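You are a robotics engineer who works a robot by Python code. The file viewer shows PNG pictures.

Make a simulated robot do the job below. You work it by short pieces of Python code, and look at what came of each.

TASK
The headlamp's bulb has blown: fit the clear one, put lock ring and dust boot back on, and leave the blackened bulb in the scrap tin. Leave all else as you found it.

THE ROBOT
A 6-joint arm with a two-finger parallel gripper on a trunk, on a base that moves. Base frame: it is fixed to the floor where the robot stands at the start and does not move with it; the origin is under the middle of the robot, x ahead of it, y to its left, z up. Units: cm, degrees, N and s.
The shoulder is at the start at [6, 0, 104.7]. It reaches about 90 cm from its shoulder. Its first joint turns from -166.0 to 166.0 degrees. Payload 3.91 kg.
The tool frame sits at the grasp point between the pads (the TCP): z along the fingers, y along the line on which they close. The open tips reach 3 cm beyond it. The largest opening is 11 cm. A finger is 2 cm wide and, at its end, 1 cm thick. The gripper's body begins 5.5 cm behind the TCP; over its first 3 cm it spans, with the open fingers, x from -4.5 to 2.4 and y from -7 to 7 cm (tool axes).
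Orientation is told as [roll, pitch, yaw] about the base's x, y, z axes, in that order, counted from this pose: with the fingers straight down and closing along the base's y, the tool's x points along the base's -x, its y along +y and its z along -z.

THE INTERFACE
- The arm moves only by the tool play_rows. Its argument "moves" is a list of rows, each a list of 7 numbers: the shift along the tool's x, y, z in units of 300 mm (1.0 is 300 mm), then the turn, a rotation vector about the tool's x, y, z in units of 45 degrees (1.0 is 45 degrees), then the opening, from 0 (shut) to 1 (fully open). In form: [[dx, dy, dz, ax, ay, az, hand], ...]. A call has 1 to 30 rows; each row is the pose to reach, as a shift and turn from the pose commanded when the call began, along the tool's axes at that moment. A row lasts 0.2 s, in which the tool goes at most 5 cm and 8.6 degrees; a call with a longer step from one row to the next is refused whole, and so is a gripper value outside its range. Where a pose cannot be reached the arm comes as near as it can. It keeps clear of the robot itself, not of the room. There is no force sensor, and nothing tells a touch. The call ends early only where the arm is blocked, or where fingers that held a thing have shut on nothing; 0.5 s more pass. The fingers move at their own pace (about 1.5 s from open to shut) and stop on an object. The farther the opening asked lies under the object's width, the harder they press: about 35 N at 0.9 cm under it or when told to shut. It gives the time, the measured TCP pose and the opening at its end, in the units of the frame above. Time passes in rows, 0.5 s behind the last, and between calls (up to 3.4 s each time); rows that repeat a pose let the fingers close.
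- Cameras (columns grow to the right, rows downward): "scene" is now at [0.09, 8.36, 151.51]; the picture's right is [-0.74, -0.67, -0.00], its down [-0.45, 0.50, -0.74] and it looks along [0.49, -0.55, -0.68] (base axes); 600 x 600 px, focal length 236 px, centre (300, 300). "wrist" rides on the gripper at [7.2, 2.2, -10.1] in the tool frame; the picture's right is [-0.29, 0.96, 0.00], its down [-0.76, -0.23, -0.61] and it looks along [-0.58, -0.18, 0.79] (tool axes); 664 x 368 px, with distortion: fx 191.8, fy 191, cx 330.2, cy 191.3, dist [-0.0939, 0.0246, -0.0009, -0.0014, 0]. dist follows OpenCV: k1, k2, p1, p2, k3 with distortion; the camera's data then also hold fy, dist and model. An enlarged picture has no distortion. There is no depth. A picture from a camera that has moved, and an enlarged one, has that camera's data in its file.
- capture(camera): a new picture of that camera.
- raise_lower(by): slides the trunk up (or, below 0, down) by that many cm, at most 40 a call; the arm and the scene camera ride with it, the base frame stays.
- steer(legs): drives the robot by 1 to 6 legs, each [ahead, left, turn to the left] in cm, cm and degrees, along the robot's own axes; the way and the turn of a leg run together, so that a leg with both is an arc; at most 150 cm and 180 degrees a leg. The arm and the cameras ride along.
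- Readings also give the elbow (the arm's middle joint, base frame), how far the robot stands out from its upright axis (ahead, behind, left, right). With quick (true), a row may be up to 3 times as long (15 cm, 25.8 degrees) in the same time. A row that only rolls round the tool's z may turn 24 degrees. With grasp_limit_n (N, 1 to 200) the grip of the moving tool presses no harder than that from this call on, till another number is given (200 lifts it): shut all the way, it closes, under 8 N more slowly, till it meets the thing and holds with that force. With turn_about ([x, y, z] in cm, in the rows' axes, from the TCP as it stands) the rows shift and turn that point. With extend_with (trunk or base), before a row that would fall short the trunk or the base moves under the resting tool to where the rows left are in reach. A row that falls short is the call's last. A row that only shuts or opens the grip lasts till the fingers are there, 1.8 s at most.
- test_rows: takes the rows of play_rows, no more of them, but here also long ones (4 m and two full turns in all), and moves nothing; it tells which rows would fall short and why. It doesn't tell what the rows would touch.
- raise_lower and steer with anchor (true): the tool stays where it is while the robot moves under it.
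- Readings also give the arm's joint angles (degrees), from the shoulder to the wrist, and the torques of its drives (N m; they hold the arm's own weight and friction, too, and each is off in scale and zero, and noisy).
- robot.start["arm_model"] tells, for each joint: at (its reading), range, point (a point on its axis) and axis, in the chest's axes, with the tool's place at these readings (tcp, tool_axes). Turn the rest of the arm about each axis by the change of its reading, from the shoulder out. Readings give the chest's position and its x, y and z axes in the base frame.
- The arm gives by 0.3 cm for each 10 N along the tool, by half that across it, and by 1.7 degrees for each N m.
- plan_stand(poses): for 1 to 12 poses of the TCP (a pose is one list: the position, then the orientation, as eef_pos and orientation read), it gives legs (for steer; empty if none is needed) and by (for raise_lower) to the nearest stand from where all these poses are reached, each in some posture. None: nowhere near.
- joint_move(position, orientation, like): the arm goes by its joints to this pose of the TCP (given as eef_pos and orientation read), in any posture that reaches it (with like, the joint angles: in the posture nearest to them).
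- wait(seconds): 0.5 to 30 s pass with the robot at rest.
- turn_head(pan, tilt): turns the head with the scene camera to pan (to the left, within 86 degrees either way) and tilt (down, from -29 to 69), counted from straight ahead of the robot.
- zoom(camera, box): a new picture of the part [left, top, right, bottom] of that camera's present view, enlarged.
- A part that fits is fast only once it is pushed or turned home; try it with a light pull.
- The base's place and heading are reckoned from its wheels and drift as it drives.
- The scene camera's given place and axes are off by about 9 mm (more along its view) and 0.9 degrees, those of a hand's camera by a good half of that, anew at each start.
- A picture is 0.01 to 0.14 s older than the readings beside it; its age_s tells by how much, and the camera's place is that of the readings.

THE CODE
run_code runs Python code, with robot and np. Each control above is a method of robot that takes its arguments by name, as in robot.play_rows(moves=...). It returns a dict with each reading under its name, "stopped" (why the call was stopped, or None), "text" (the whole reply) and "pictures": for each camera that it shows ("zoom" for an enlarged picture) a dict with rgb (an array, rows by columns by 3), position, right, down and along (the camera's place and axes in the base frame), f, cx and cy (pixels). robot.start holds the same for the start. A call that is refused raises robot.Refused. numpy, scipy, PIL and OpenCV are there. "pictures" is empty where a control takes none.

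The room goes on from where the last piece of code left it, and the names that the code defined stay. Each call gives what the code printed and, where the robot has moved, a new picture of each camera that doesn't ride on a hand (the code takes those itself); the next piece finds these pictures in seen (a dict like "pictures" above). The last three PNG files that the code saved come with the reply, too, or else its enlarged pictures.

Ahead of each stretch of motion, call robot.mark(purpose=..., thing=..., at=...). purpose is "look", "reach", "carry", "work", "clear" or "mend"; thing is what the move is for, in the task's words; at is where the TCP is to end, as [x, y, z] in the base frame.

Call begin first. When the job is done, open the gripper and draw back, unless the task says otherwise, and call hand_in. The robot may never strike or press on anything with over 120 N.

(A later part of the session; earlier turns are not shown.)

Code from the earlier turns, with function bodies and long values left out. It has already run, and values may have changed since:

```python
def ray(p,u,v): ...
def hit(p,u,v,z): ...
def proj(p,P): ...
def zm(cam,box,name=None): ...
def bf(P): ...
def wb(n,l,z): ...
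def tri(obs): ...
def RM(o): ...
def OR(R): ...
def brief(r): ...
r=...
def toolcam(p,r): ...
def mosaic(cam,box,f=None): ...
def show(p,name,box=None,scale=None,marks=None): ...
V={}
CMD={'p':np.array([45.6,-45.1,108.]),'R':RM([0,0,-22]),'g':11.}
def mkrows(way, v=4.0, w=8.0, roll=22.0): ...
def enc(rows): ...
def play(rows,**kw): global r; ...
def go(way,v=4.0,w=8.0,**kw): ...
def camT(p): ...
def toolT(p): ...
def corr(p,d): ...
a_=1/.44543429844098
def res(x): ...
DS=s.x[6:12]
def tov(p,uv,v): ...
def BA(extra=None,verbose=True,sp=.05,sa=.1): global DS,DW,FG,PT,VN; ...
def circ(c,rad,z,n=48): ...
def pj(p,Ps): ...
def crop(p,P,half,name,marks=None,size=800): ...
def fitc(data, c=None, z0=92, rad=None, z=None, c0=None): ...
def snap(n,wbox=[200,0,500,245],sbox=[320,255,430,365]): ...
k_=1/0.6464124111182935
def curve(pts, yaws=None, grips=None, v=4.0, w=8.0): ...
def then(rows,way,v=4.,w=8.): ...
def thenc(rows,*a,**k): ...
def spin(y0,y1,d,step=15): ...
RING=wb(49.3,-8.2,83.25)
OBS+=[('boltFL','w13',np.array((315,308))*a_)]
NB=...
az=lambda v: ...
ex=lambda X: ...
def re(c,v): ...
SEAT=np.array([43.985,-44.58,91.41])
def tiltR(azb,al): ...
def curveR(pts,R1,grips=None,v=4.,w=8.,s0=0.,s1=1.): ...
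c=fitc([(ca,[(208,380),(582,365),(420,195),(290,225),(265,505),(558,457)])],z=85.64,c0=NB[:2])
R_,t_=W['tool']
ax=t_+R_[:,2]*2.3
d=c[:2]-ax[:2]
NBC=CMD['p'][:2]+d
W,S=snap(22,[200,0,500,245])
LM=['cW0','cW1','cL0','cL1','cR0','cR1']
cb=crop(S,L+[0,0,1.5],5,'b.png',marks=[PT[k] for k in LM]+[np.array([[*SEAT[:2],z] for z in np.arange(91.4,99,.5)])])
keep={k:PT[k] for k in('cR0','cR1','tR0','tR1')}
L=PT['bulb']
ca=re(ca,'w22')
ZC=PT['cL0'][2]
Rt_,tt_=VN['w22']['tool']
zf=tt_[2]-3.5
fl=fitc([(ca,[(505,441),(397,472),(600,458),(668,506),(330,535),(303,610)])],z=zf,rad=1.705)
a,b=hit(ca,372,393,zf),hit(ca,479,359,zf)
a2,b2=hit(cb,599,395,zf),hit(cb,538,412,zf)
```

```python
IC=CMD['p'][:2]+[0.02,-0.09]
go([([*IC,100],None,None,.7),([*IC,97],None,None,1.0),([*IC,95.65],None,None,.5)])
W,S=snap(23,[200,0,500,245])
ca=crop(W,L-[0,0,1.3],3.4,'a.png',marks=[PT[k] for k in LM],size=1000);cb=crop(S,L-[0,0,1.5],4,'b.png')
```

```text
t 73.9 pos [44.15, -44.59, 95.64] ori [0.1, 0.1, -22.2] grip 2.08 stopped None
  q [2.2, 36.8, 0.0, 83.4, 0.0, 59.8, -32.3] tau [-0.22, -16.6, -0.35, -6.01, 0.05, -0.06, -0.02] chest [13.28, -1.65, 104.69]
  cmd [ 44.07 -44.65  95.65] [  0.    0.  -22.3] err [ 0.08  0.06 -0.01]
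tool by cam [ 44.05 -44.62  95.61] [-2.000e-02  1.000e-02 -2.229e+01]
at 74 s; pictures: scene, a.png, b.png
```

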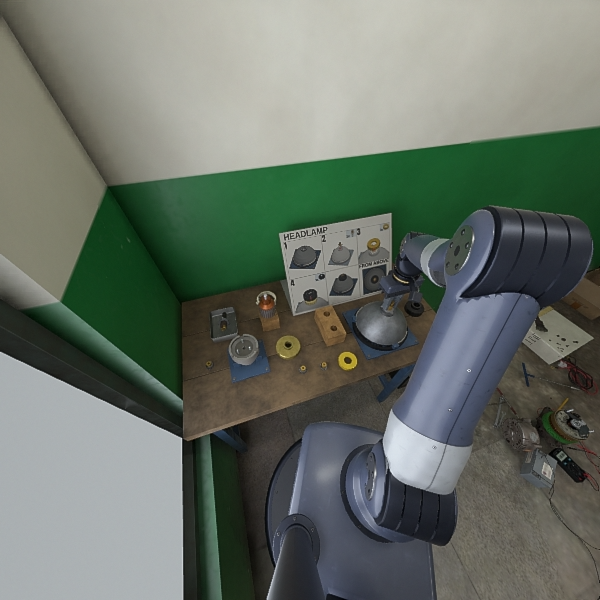

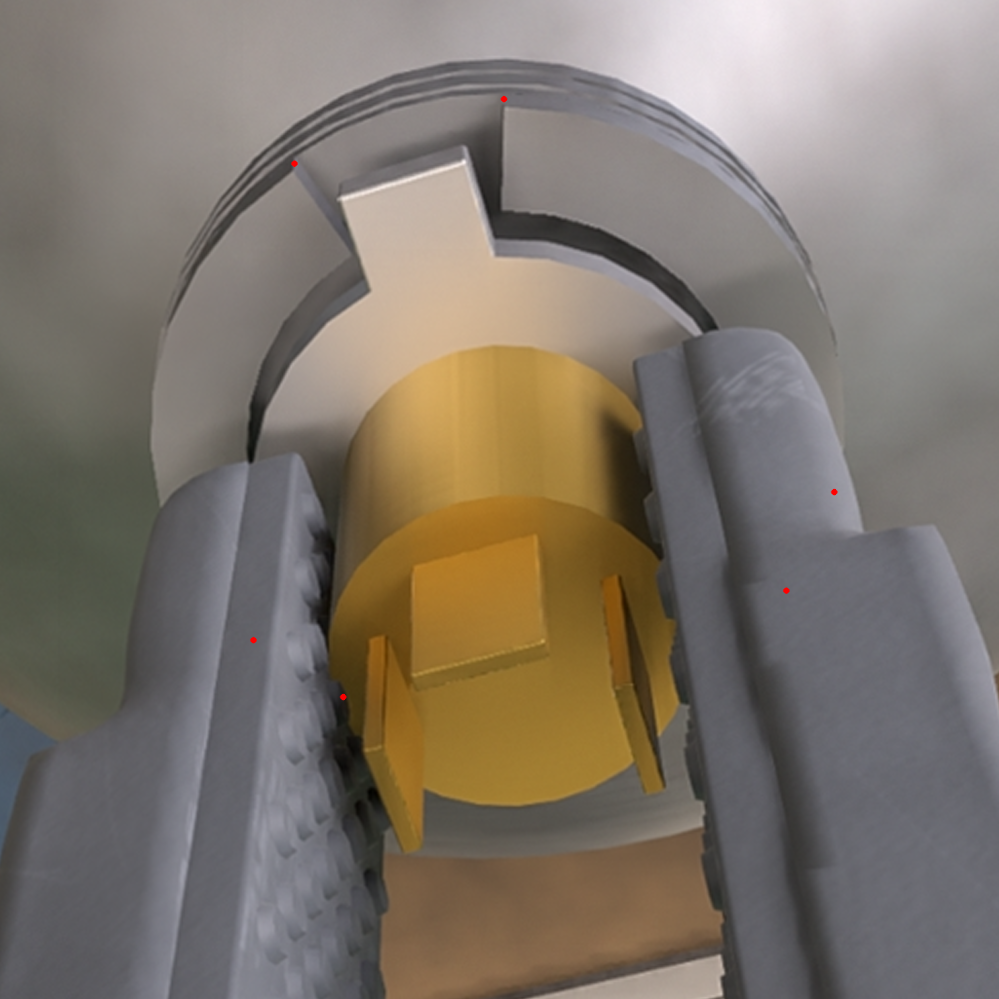

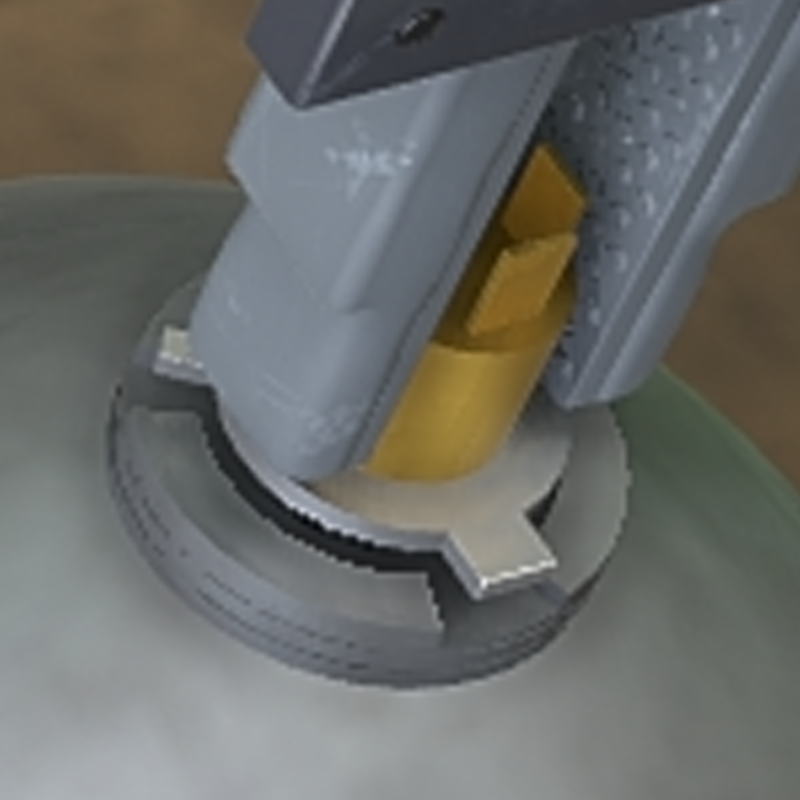

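```python
zf=W['tool'][1][2]-3.5
s_=fitc([(ca,[(502,211),(620,240),(717,328),(248,450),(268,352),(353,258)])],z=ZC,rad=1.766)
f_=fitc([(ca,[(496,254),(370,291),(600,272),(697,335),(262,440),(300,347)])],z=zf,rad=1.705)
d=np.clip(s_[:2]-f_[:2],-.06,.06);print(d)
IC=IC+d*.7
robot.mark(purpose='work',thing='clear bulb',at=[*IC.round(2).tolist(),94.75])
go([([*IC,95.4],None,None),([*IC,94.75],None,None,.22)])
W,S=snap(24,[200,0,500,245])
ca=crop(W,L-[0,0,1.3],3.4,'a.png',size=1000);cb=crop(S,L-[0,0,1.5],4,'b.png')
```

```text
c [ 44.039 -44.638] z 91.45 r 1.766 rms 0.005
c [ 44.03  -44.597] z 92.11 r 1.705 rms 0.01
[ 0.00873093 -0.04137932]
t 74.9 pos [43.96, -44.62, 94.97] ori [0.1, 0.1, -22.2] grip 2.08 stopped None
  q [2.2, 37.5, 0.0, 83.5, -0.1, 59.0, -32.3] tau [-0.6, -13.06, -0.26, -4.64, 0.03, -0.04, 0.01] chest [13.26, -1.63, 104.71]
  cmd [ 44.08 -44.68  94.75] [  0.    0.  -22.3] err [-0.12  0.06  0.22]
tool by cam [ 44.05 -44.81  94.94] [ -0.12   0.13 -22.25]
at 75 s; pictures: scene, a.png, b.png
```

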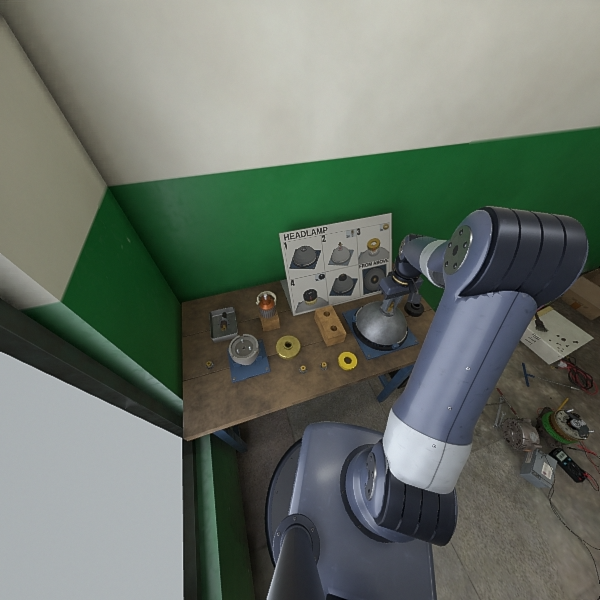

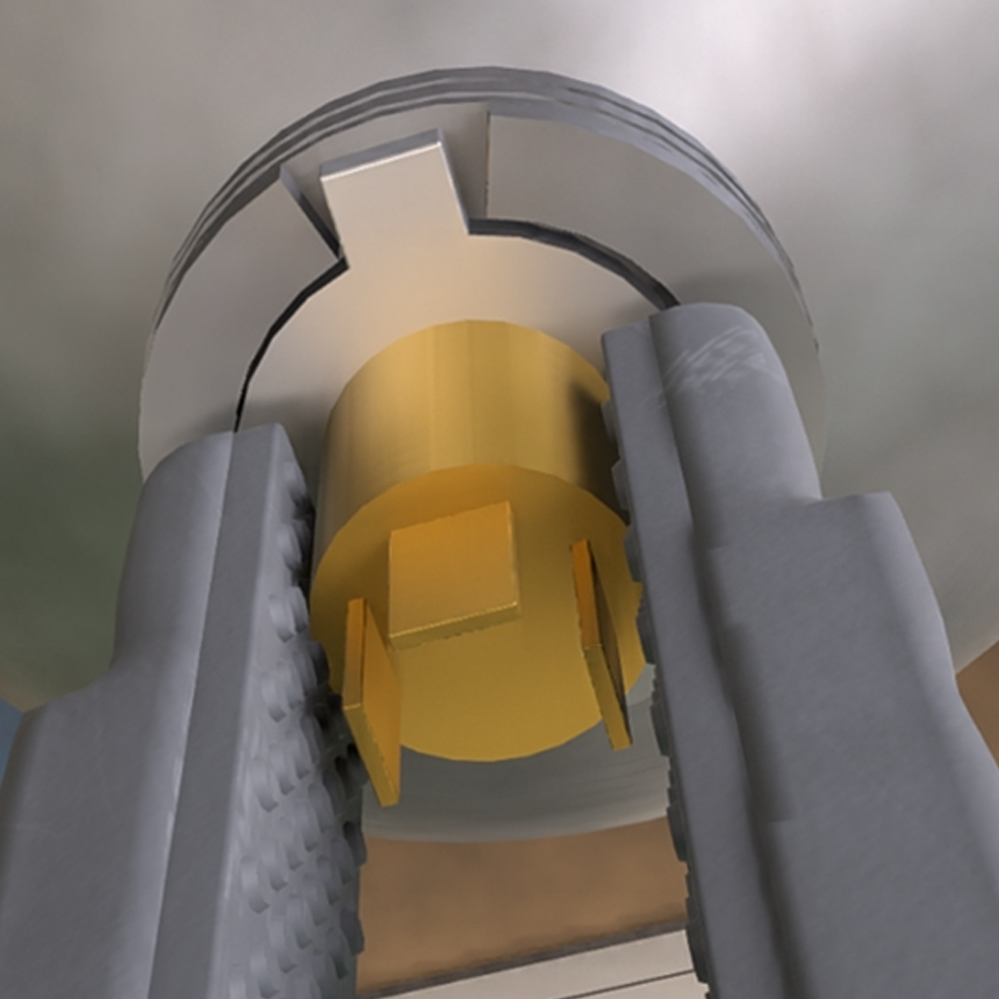

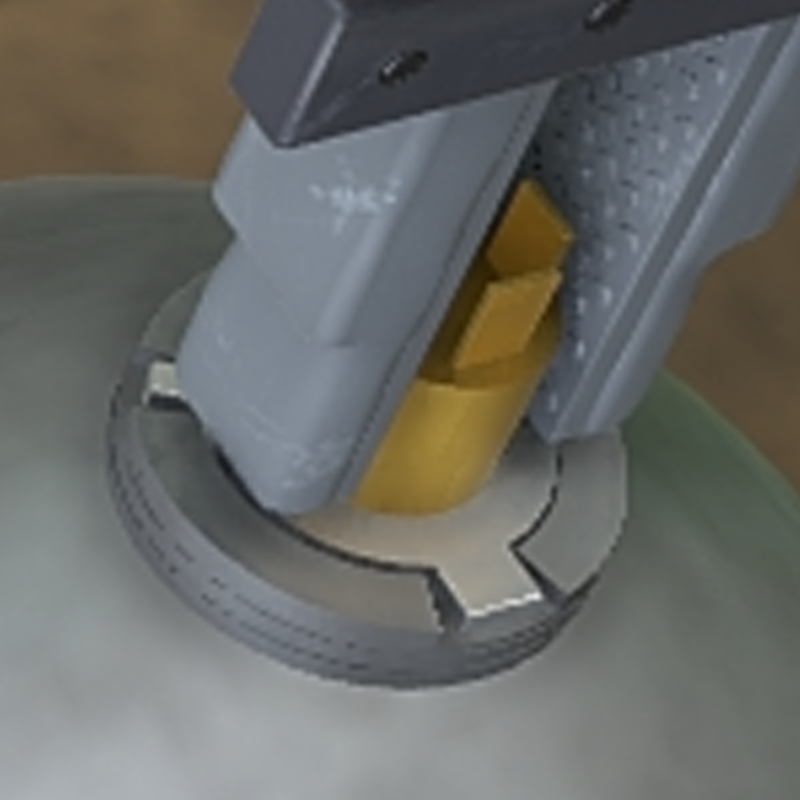

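```python
robot.mark(purpose='clear',thing='clear bulb',at=[*IC.round(2).tolist(),99])
go([(None,None,3.4),([*IC,99],None,4.2,2.2)])
W,S=snap(25,[200,0,500,245])
ca=crop(W,L-[0,0,1.5],3.6,'a.png');cb=crop(S,L-[0,0,1],3.6,'b.png');cc=crop(corr(V['s14'],DS),L-[0,0,1],3.6,'c.png')
```

```text
t 76.2 pos [44.1, -44.62, 99.01] ori [0.0, 0.0, -22.2] grip 4.16 stopped None
  q [2.2, 34.0, 0.0, 81.3, -0.1, 64.7, -32.2] tau [-0.01, -15.6, -0.36, -6.7, 0.02, 0.02, -0.07] chest [13.27, -1.64, 104.69]
  cmd [ 44.08 -44.68  99.  ] [  0.    0.  -22.3] err [0.02 0.06 0.01]
tool by cam [ 44.02 -44.69  98.87] [ -0.13   0.06 -22.22]
at 76 s; pictures: scene, a.png, b.png, c.png
```

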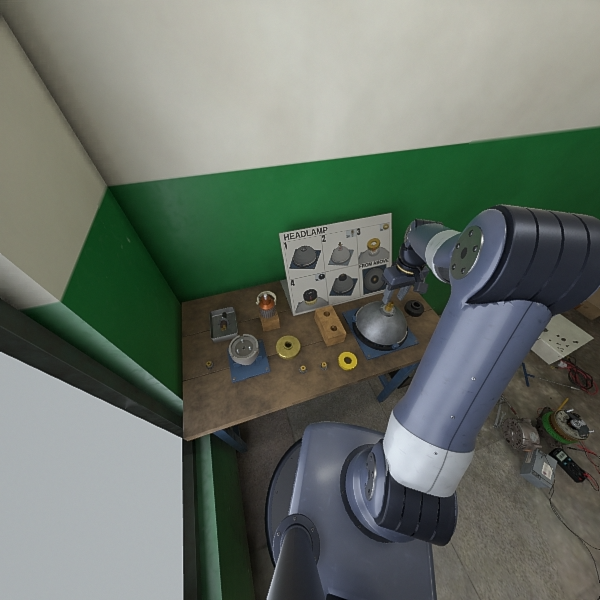

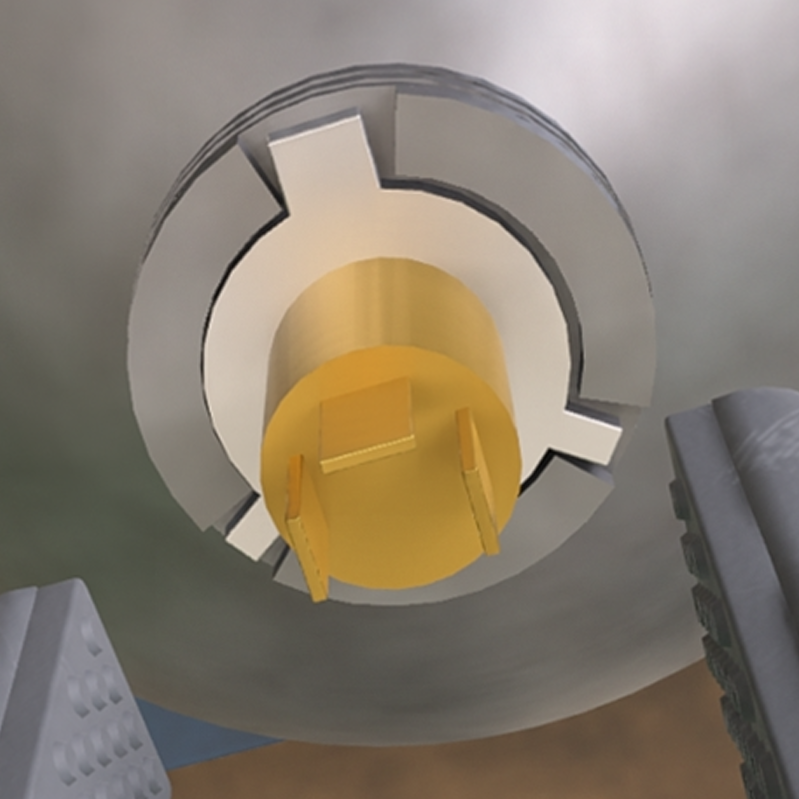

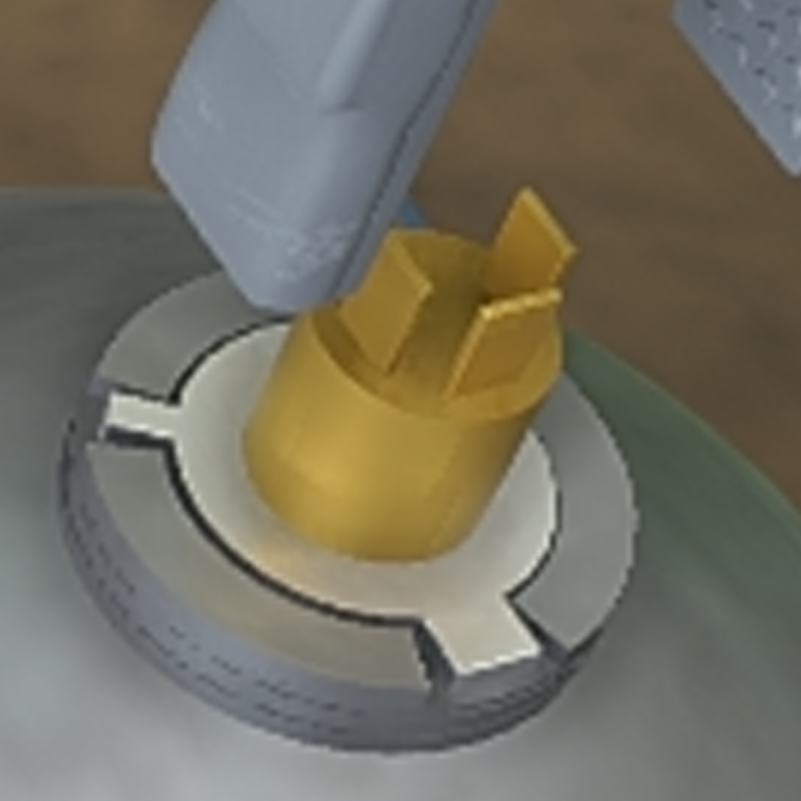

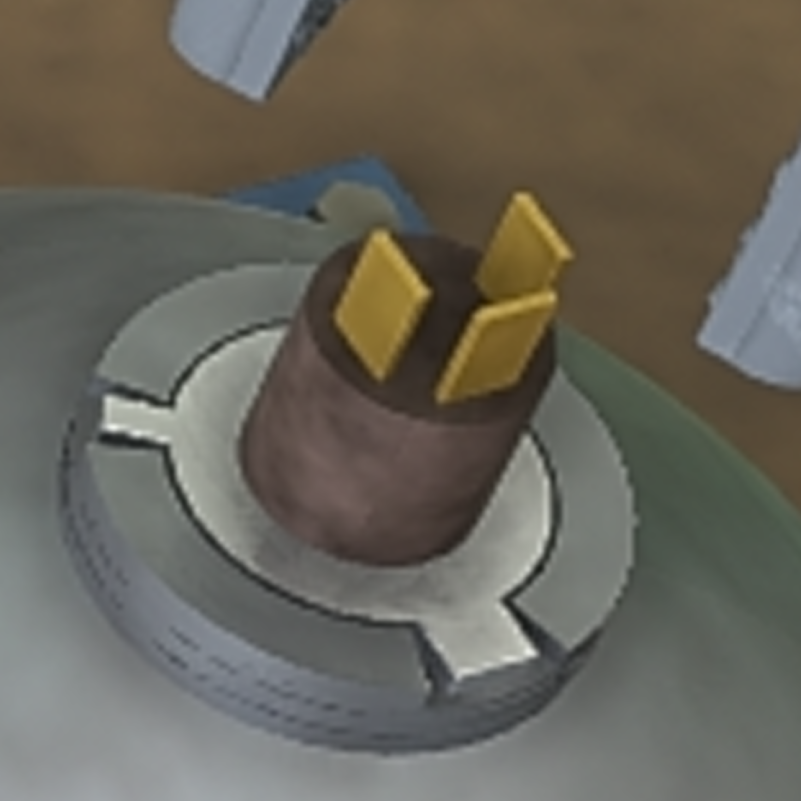

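```python
robot.mark(purpose='reach',thing='lock ring',at=RING.round(2).tolist())
play(curve([wb(53,-15.5,98.7),wb(49.6,-9,93),[*RING[:2],86.3]],(-22.3,85),grips=[5.5,6.5,7.2],v=4))
W,S=snap(26,[200,0,500,245],[290,290,390,390])
ca=crop(W,[*RING[:2],81.3],4.2,'a.png')
```

```text
t 79.8 pos [42.64, -26.19, 86.35] ori [-0.1, 0.1, 85.0] grip 7.15 stopped None
  q [-14.7, 32.9, 0.0, 115.1, -0.1, 31.9, -122.6] tau [0.12, -13.01, -0.27, -3.48, 0.08, 0.0, -0.04] chest [13.28, -1.61, 104.69]
  cmd [ 42.52 -26.26  86.3 ] [ 0.  0. 85.] err [0.12 0.07 0.05]
tool by cam [ 42.61 -26.15  86.27] [1.000e-02 8.000e-02 8.491e+01]
at 80 s; pictures: scene, a.png
```

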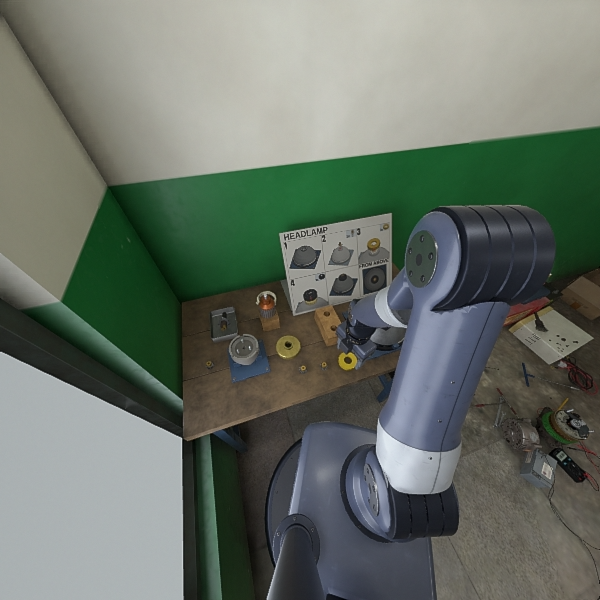

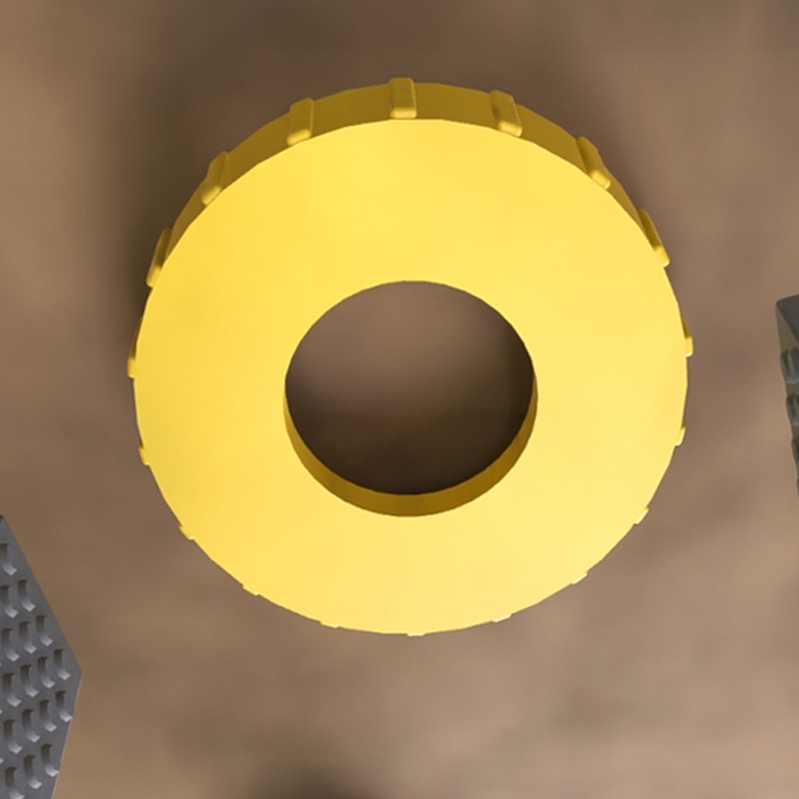

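```python
c=fitc([(ca,[(283,395),(537,395),(412,280),(410,516),(322,311),(500,483)])],z=81.35,c0=RING[:2])
c2_=fitc([(ca,[(134,395),(688,385),(425,120),(385,633),(225,182),(610,552)])],z=81.35,c0=RING[:2])
R_,t_=W['tool'];d=(c[:2]+c2_[:2])/2-(t_+R_[:,2]*2)[:2];print(d)
RC=CMD['p'][:2]+d
go([([*RC,84.3],None,6.9,2),([*RC,83.27],None,6.8),(None,None,0)],grasp_limit_n=200)
robot.mark(purpose='carry',thing='lock ring',at=[44.08,-44.6,94.25])
rows=mkrows([([*RC,85],None,None,1.8)])
rows=thenc(rows,[[*RC,92.5],wb(52.5,-14.5,99.2),[44.08,-44.6,99.0]],(85,85),v=3.2)
play(rows)
W,S=snap(27,[200,0,500,245])
ca=crop(W,L+[0,0,2],4.6,'a.png',size=1000);cb=crop(S,L+[0,0,1],5,'b.png');print(show(W,'c.png'))
```

```text
c [ 42.431 -26.198] z 81.35 r 1.34 rms 0.01
c [ 42.431 -26.197] z 81.35 r 2.891 rms 0.014
[-0.17535952 -0.04890253]
t 82.0 pos [42.31, -26.21, 83.37] ori [0.2, 0.1, 84.9] grip 5.69 stopped None
  q [-14.4, 38.1, 0.0, 115.3, -0.3, 26.7, -122.5] tau [-0.43, -13.24, -0.41, -2.42, -0.01, -0.09, -0.04] chest [13.28, -1.62, 104.69]
  cmd [ 42.35 -26.31  83.27] [ 0.  0. 85.] err [-0.04  0.1   0.1 ]
t 84.8 pos [44.02, -44.58, 98.98] ori [0.2, 0.1, 85.0] grip 5.69 stopped None
  q [2.2, 34.0, 0.0, 81.3, -0.2, 64.7, -139.4] tau [-0.45, -16.65, -0.31, -6.26, -0.04, -0.08, -0.01] chest [13.27, -1.65, 104.69]
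  cmd [ 44.08 -44.6   99.  ] [ 0.  0. 85.] err [-0.06  0.02 -0.02]
tool by cam [ 43.89 -44.66  98.98] [ 0.18  0.14 85.07]
([0, 0, 1935, 1547], 0.6464124111182935)
at 85 s; pictures: scene, a.png, b.png, c.png
```

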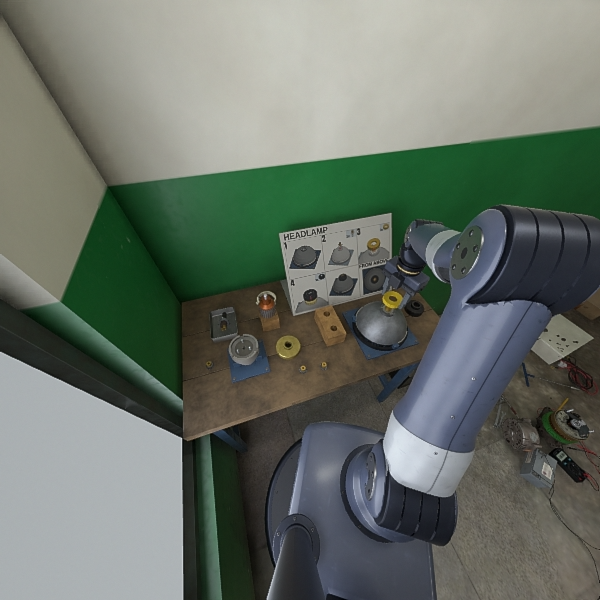

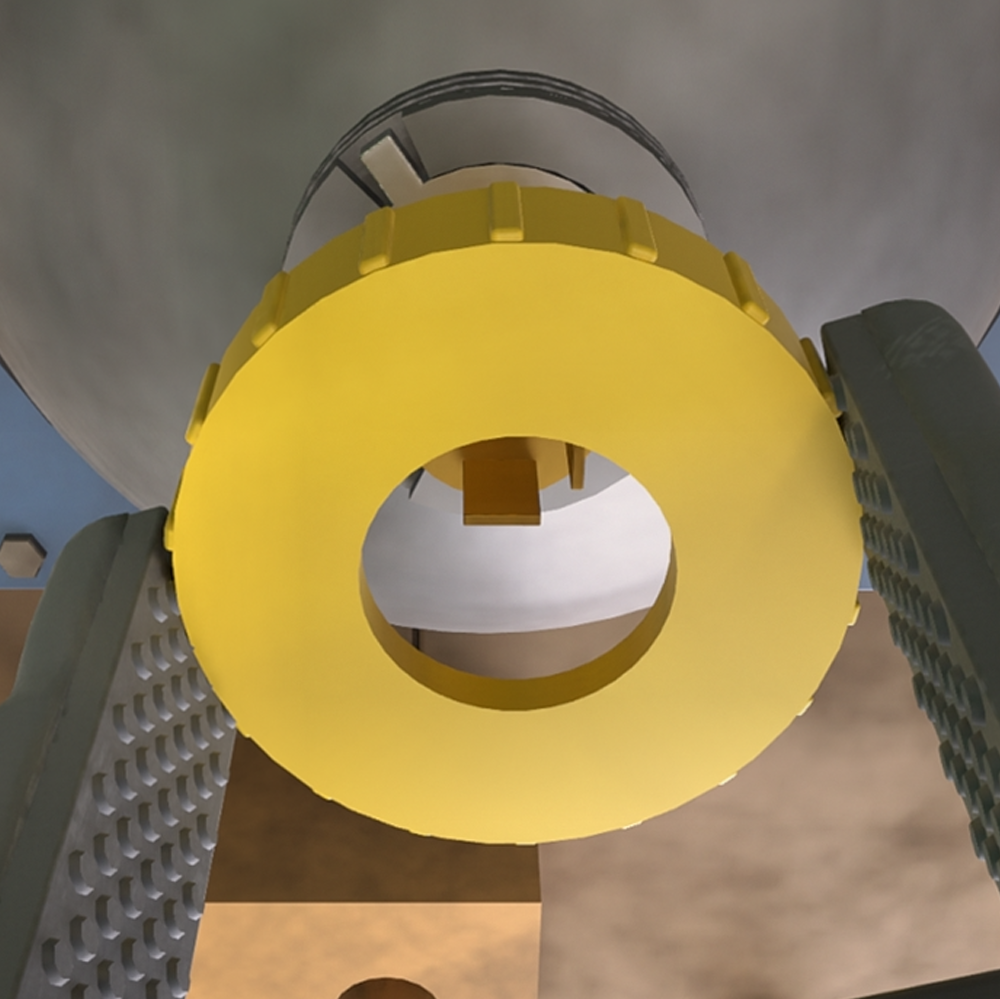

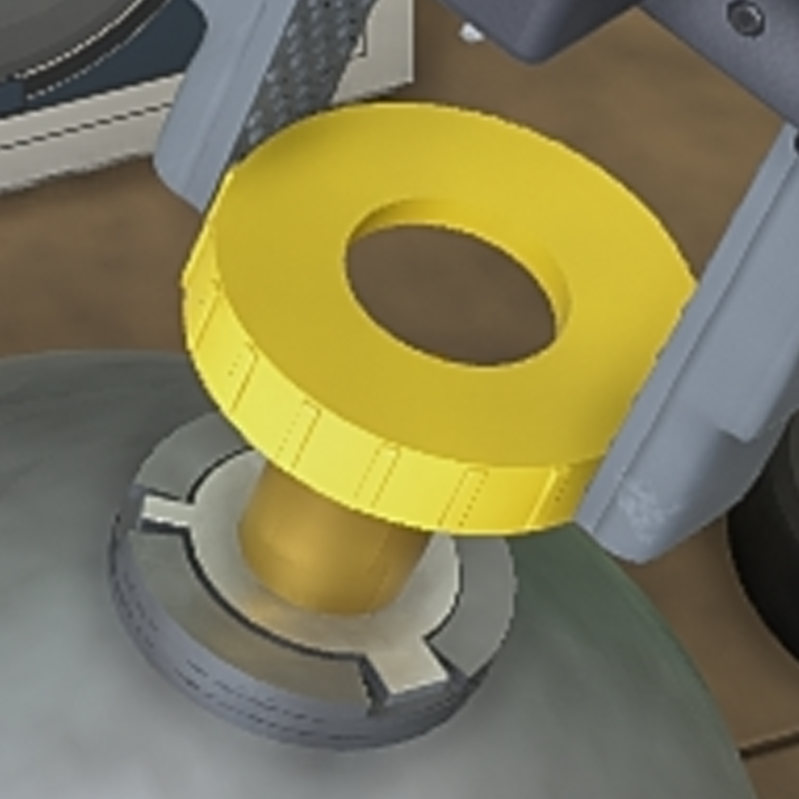

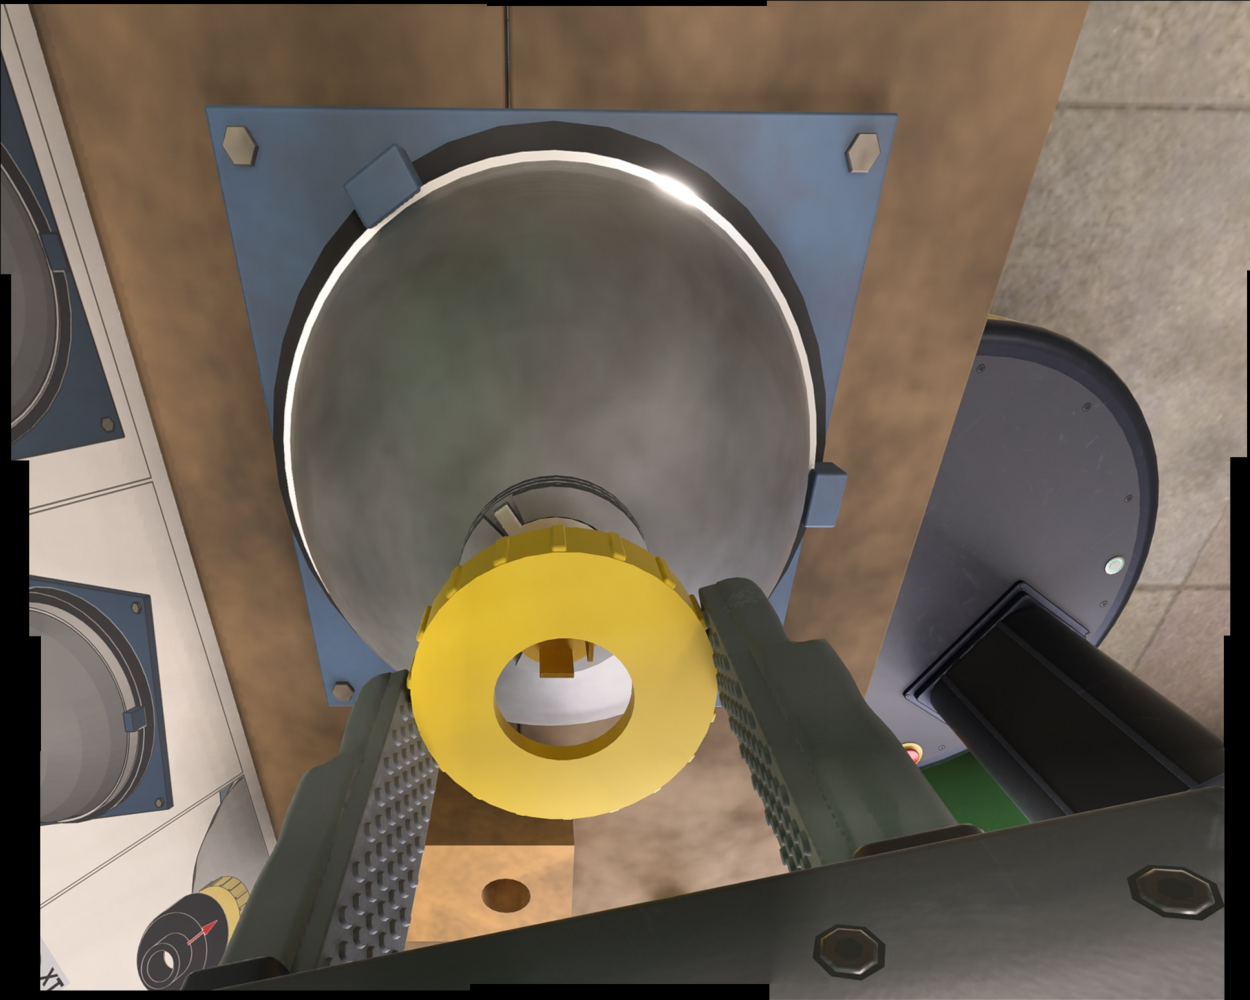

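```python
for k,uv in {'boltBR':(239,145),'boltFR':(864,152),'boltBL':(342,691),'plFR':(898,114),'plBL':(328,706),'bkTFR':(574,845),'hole':(506,895.5)}.items(): OBS.append((k,'w27',np.array(uv)*k_))
BA(extra=ex,sp=.07,sa=.09,verbose=False);PT.update(keep);L=PT['bulb'];Rt_,tt_=VN['w27']['tool'];print(L,tt_,OR(Rt_))
ca=re(ca,'w27');ZC=PT['cL0'][2]
s_=fitc([(ca,[(402,117),(500,97),(600,118),(670,177),(337,164),(295,230)])],z=ZC,rad=2.44)
def ringfit(ca,inner,outer,zt):
    a=fitc([(ca,inner)],z=zt);b=fitc([(ca,outer)],z=zt);c=fitc([(ca,outer)],rad=2.9,z0=zt);return (a+b)/2
g_=ringfit(ca,[(360,572),(677,572),(518,436),(518,711),(400,478),(635,668)],[(174,560),(863,545),(510,242),(500,844),(290,322),(270,760),(770,752)],tt_[2]-1.92)
print(g_[:2]-s_[:2],g_[:2]-L[:2],'in tool',Rt_.T@(g_[:3]-tt_))
```

```text
cost 327.5 217 DW [-0.42  0.18  0.72  0.14  0.4   0.02] [0.03 0.04 0.08 0.07 0.09 0.1 ] DS [-0.21 -0.5  -1.68 -0.61  0.55 -0.5 ] fing [0.96 3.   0.2 ]
bad [('bkBFR', 'w6', array([ 1.8, -3.3])), ('hole', 'w27', array([-204.,    0.]))]
[ 43.99069109 -44.60916624  93.51881435] [ 43.94589033 -44.6263668   98.94591886] [ 0.15777844  0.09248527 84.98248002]
c [ 44.003 -44.595] z 91.44 r 2.44 rms 0.007
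c [ 43.933 -44.572] z 97.03 r 1.344 rms 0.012
c [ 43.933 -44.551] z 97.03 r 2.895 rms 0.015
c [ 43.936 -44.541] z 97.01 r 2.9 rms 0.015
[-0.07016267  0.0336068 ] [-0.05742864  0.0475471 ] in tool [-0.06649423  0.01295537  1.91993812]
at 85 s; pictures: none, as the robot has not moved
```

```python
OBS[:]=[o for o in OBS if not(o[0]=='hole' and o[1]=='w27')]
SC=np.array([44.13,-44.64])
go([([*SC,98],None,None,1.),([*SC,95.2],None,None,.95),([*SC,94.1],None,None,.3)])
W,S=snap(28)
crop(W,L-[0,0,1.5],4.5,'b.png',marks=[L,circ(L,2.9,92.35),circ(L,1.33,92.35)])
crop(S,L-[0,0,1.5],4.5,'c.png',marks=[L,circ(L,2.9,92.35),circ(L,2.9,91.05)])
```

```text
t 86.9 pos [43.95, -44.62, 94.47] ori [0.2, 0.1, 85.0] grip 5.68 stopped None
  q [2.2, 38.2, 0.0, 83.6, -0.2, 58.2, -139.4] tau [-0.71, -12.22, -0.14, -4.81, 0.17, -0.43, -0.01] chest [13.04, -1.59, 104.72]
  cmd [ 44.13 -44.64  94.1 ] [ 0.  0. 85.] err [-0.18  0.02  0.37]
tool by cam [ 44.09 -44.77  94.37] [1.800e-01 6.000e-02 8.493e+01]
at 87 s; pictures: scene, b.png, c.png
```

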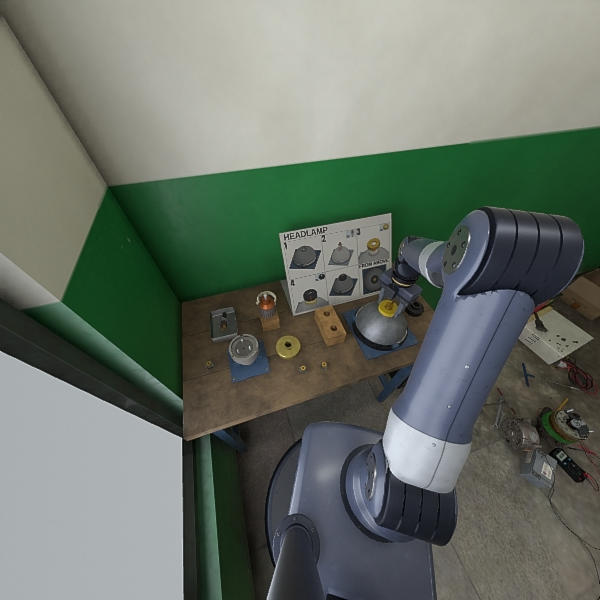

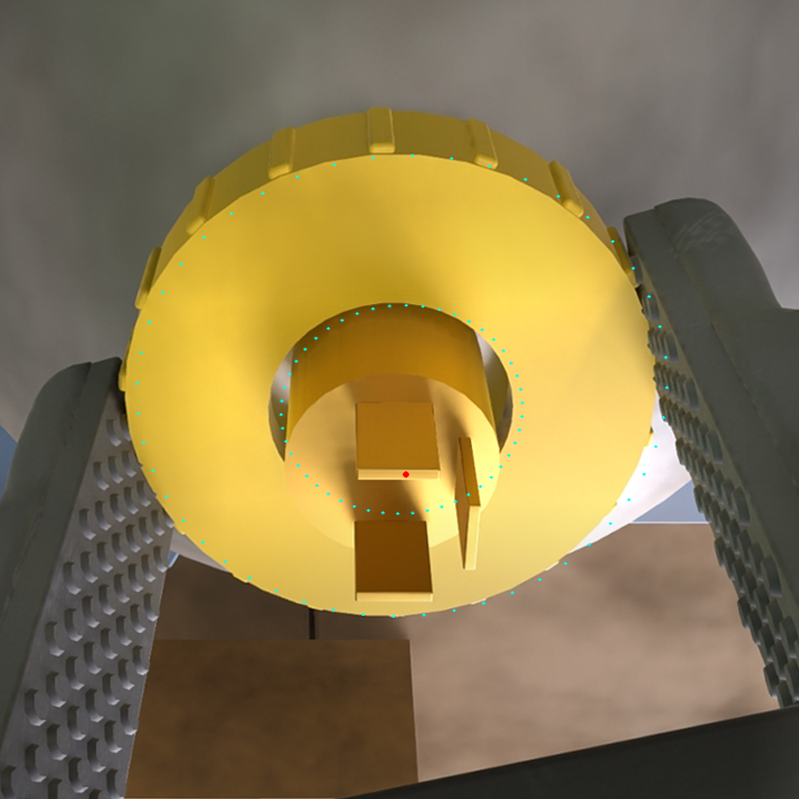

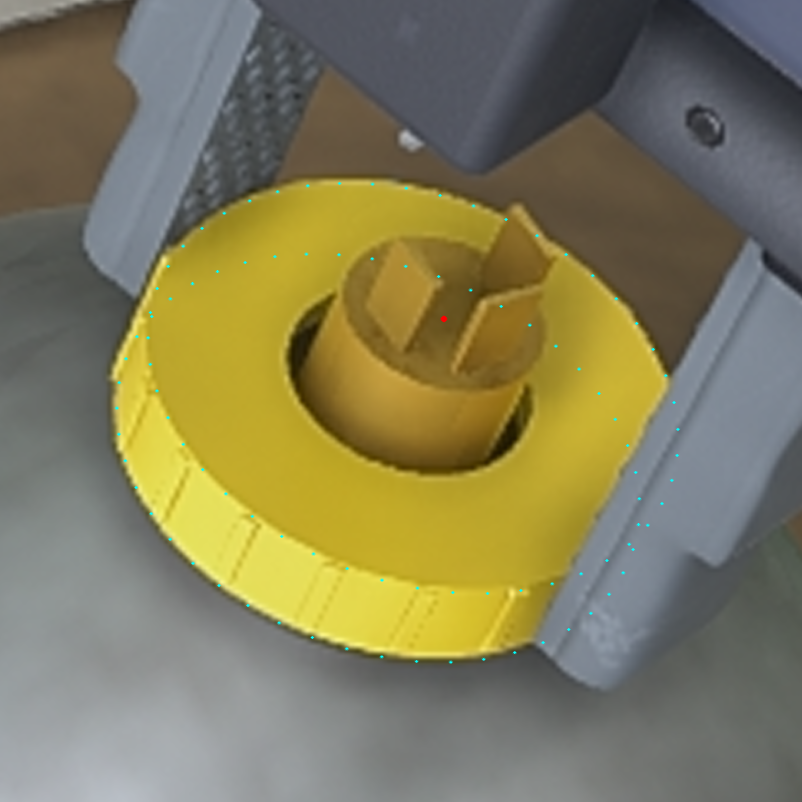

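```python
robot.mark(purpose='work',thing='lock ring',at=[44.06,-44.62,93.8])
play(spin(85,-215,[-.07,.04,-0.12],12))
W,S=snap(29)
crop(W,L-[0,0,1.5],4.5,'b.png',marks=[L,circ(L,2.9,92.1),circ(L,1.33,92.1)])
crop(S,L-[0,0,1.5],4.5,'c.png',marks=[L,circ(L,2.9,92.1),circ(L,2.9,90.8)])
```

```text
t 92.3 pos [44.17, -44.64, 94.16] ori [0.3, 0.2, 145.2] grip 5.68 stopped None
  q [2.1, 38.1, 0.0, 84.1, -0.2, 57.5, 160.6] tau [0.58, -15.19, -0.37, -4.97, -0.43, -0.2, -0.01] chest [13.09, -1.61, 104.7]
  cmd [ 44.06 -44.6   93.98] [  0.   0. 145.] err [ 0.11 -0.04  0.18]
tool by cam [ 44.06 -44.73  94.2 ] [  0.24   0.18 145.3 ]
at 92 s; pictures: scene, b.png, c.png
```

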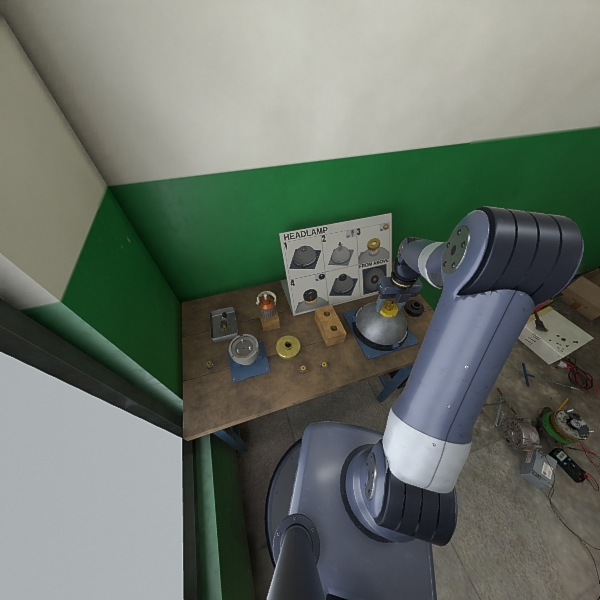

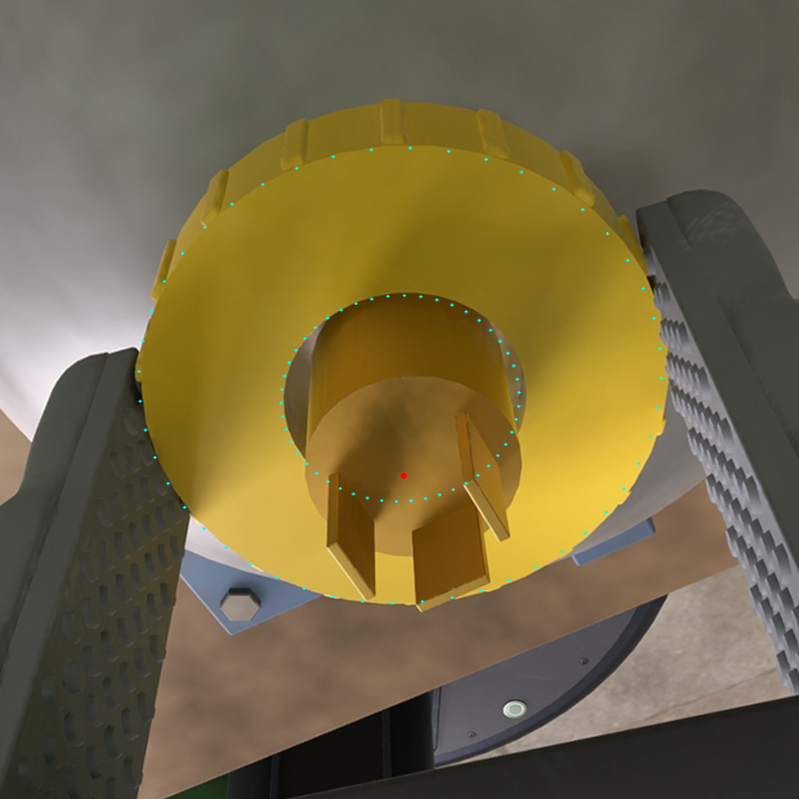

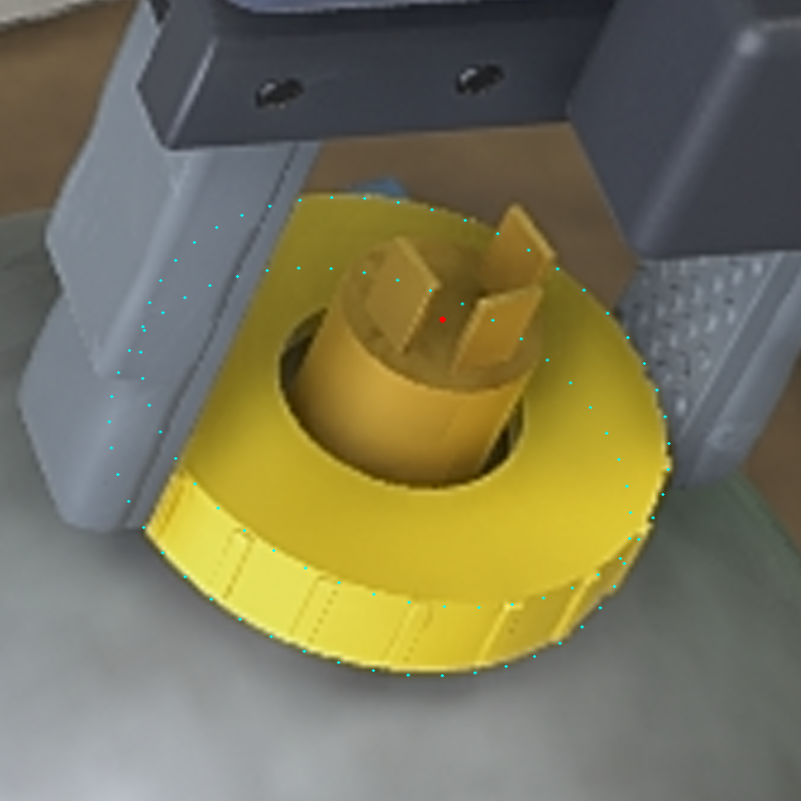

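```python
SC=np.array([44.07,-44.59])
rows=mkrows([([*SC,94.08],None,None),(None,None,6.8)])
n=14
rows+=[(np.array([*SC,94.08]),RM([0,0,-215+320*i/n]),6.8) for i in range(1,n+1)]
rows+=[(rows[-1][0],rows[-1][1],6.8),(rows[-1][0],rows[-1][1],0)]
play(rows)
yaw=105
play(spin(yaw,yaw-228,-0.25,12));yaw-=228
while abs(r['joint torques'][6])<0.35 and yaw>-175:
    play(spin(yaw,yaw-16,-0.013,8));yaw-=16
print(yaw)
W,S=snap(30)
crop(W,L-[0,0,1.5],4.5,'b.png',marks=[L,circ(L,2.9,91.9),circ(L,1.33,91.9)])
crop(S,L-[0,0,1.5],4.5,'c.png',marks=[L,circ(L,2.9,91.9),circ(L,2.9,90.6)])
```

```text
t 97.5 pos [44.14, -44.61, 94.02] ori [0.0, 0.1, 105.2] grip 5.69 stopped None
  q [2.2, 38.2, 0.0, 84.2, 0.0, 57.4, -159.7] tau [-0.37, -17.15, -0.35, -6.02, 0.06, 0.06, -0.01] chest [13.22, -1.65, 104.66]
  cmd [ 44.07 -44.59  94.08] [  0.   0. 105.] err [ 0.07 -0.02 -0.06]
t 101.7 pos [44.06, -44.52, 93.81] ori [-0.1, 0.2, -122.9] grip 5.69 stopped None
  q [2.3, 38.5, 0.0, 84.1, 0.2, 57.6, 68.1] tau [0.57, -17.76, -0.27, -7.71, -0.21, -0.58, 0.11] chest [13.21, -1.61, 104.66]
  cmd [ 44.07 -44.59  93.83] [   0.    0. -123.] err [-0.01  0.07 -0.02]
t 102.4 pos [44.03, -44.62, 93.91] ori [-0.1, 0.1, -138.1] grip 5.73 stopped None
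  q [2.3, 38.5, 0.0, 84.2, 0.3, 57.4, 83.3] tau [0.81, -17.78, -0.31, -6.33, 0.46, -0.16, 0.58] chest [13.22, -1.64, 104.66]
  cmd [ 44.07 -44.59  93.82] [   0.    0. -139.] err [-0.04 -0.03  0.09]
-139
tool by cam [ 43.94 -44.7   93.87] [-1.300e-01  1.300e-01 -1.381e+02]
at 102 s; pictures: scene, b.png, c.png
```

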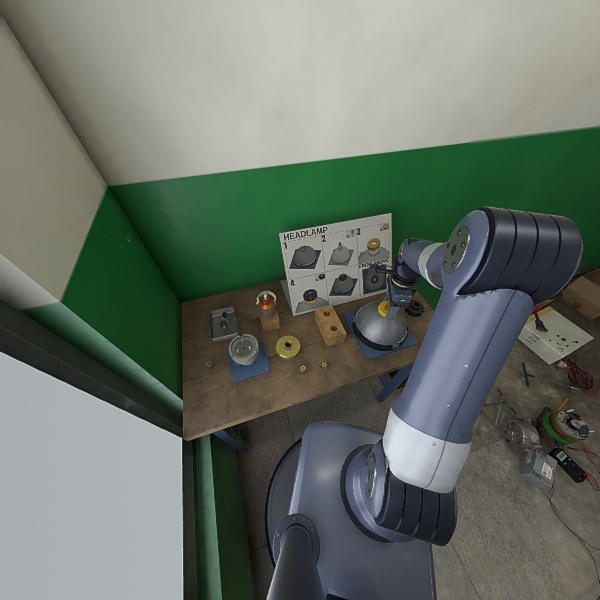

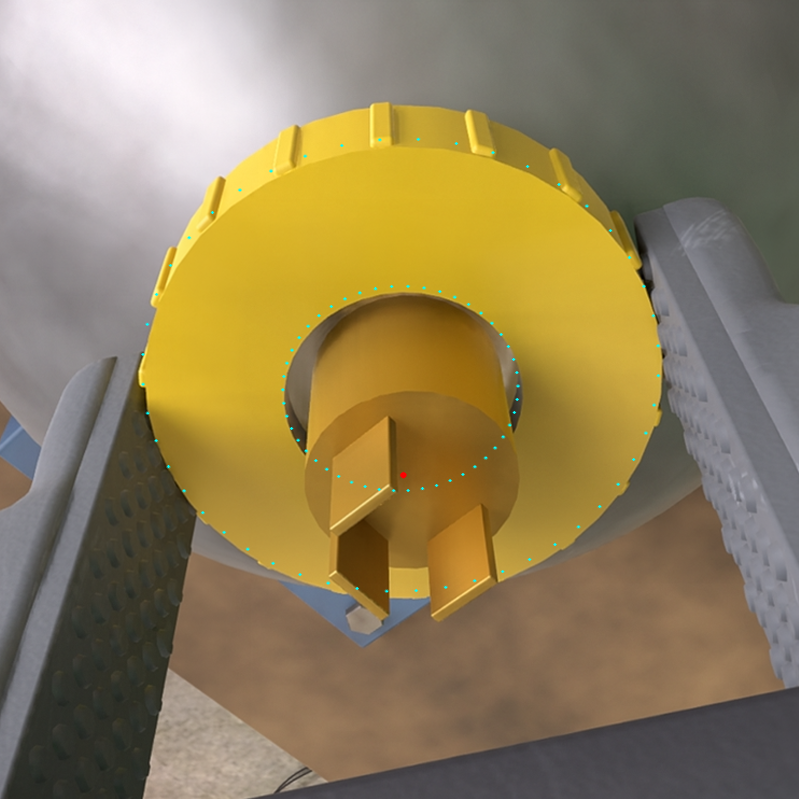

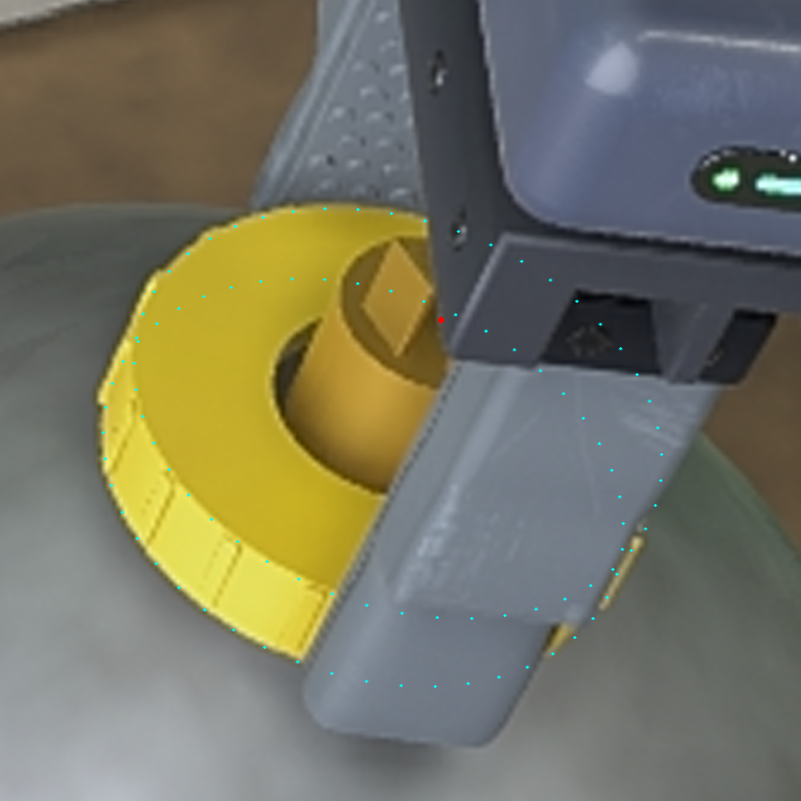

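```python
rows=spin(yaw,yaw-4,0,4);yaw-=4
rows=then(rows,[([*SC,94.12],None,None,.15)])
play(rows)
W,S=snap(31)
crop(W,L-[0,0,1.5],4.5,'b.png',marks=[L,circ(L,2.9,91.9),circ(L,1.33,91.9)])
crop(S,L-[0,0,1.5],4.5,'c.png',marks=[L,circ(L,2.9,91.9),circ(L,2.9,90.6)])
```

```text
t 103.2 pos [44.04, -44.61, 93.91] ori [-0.2, 0.1, -142.3] grip 5.65 stopped None
  q [2.3, 38.5, 0.0, 84.1, 0.2, 57.6, 87.7] tau [-0.59, -20.66, -0.26, -8.52, 0.5, -0.28, 0.34] chest [13.21, -1.65, 104.65]
  cmd [ 44.07 -44.59  94.12] [   0.    0. -143.] err [-0.03 -0.02 -0.21]
tool by cam [ 44.03 -44.6   93.82] [  -0.22    0.17 -142.49]
at 103 s; pictures: scene, b.png, c.png
```

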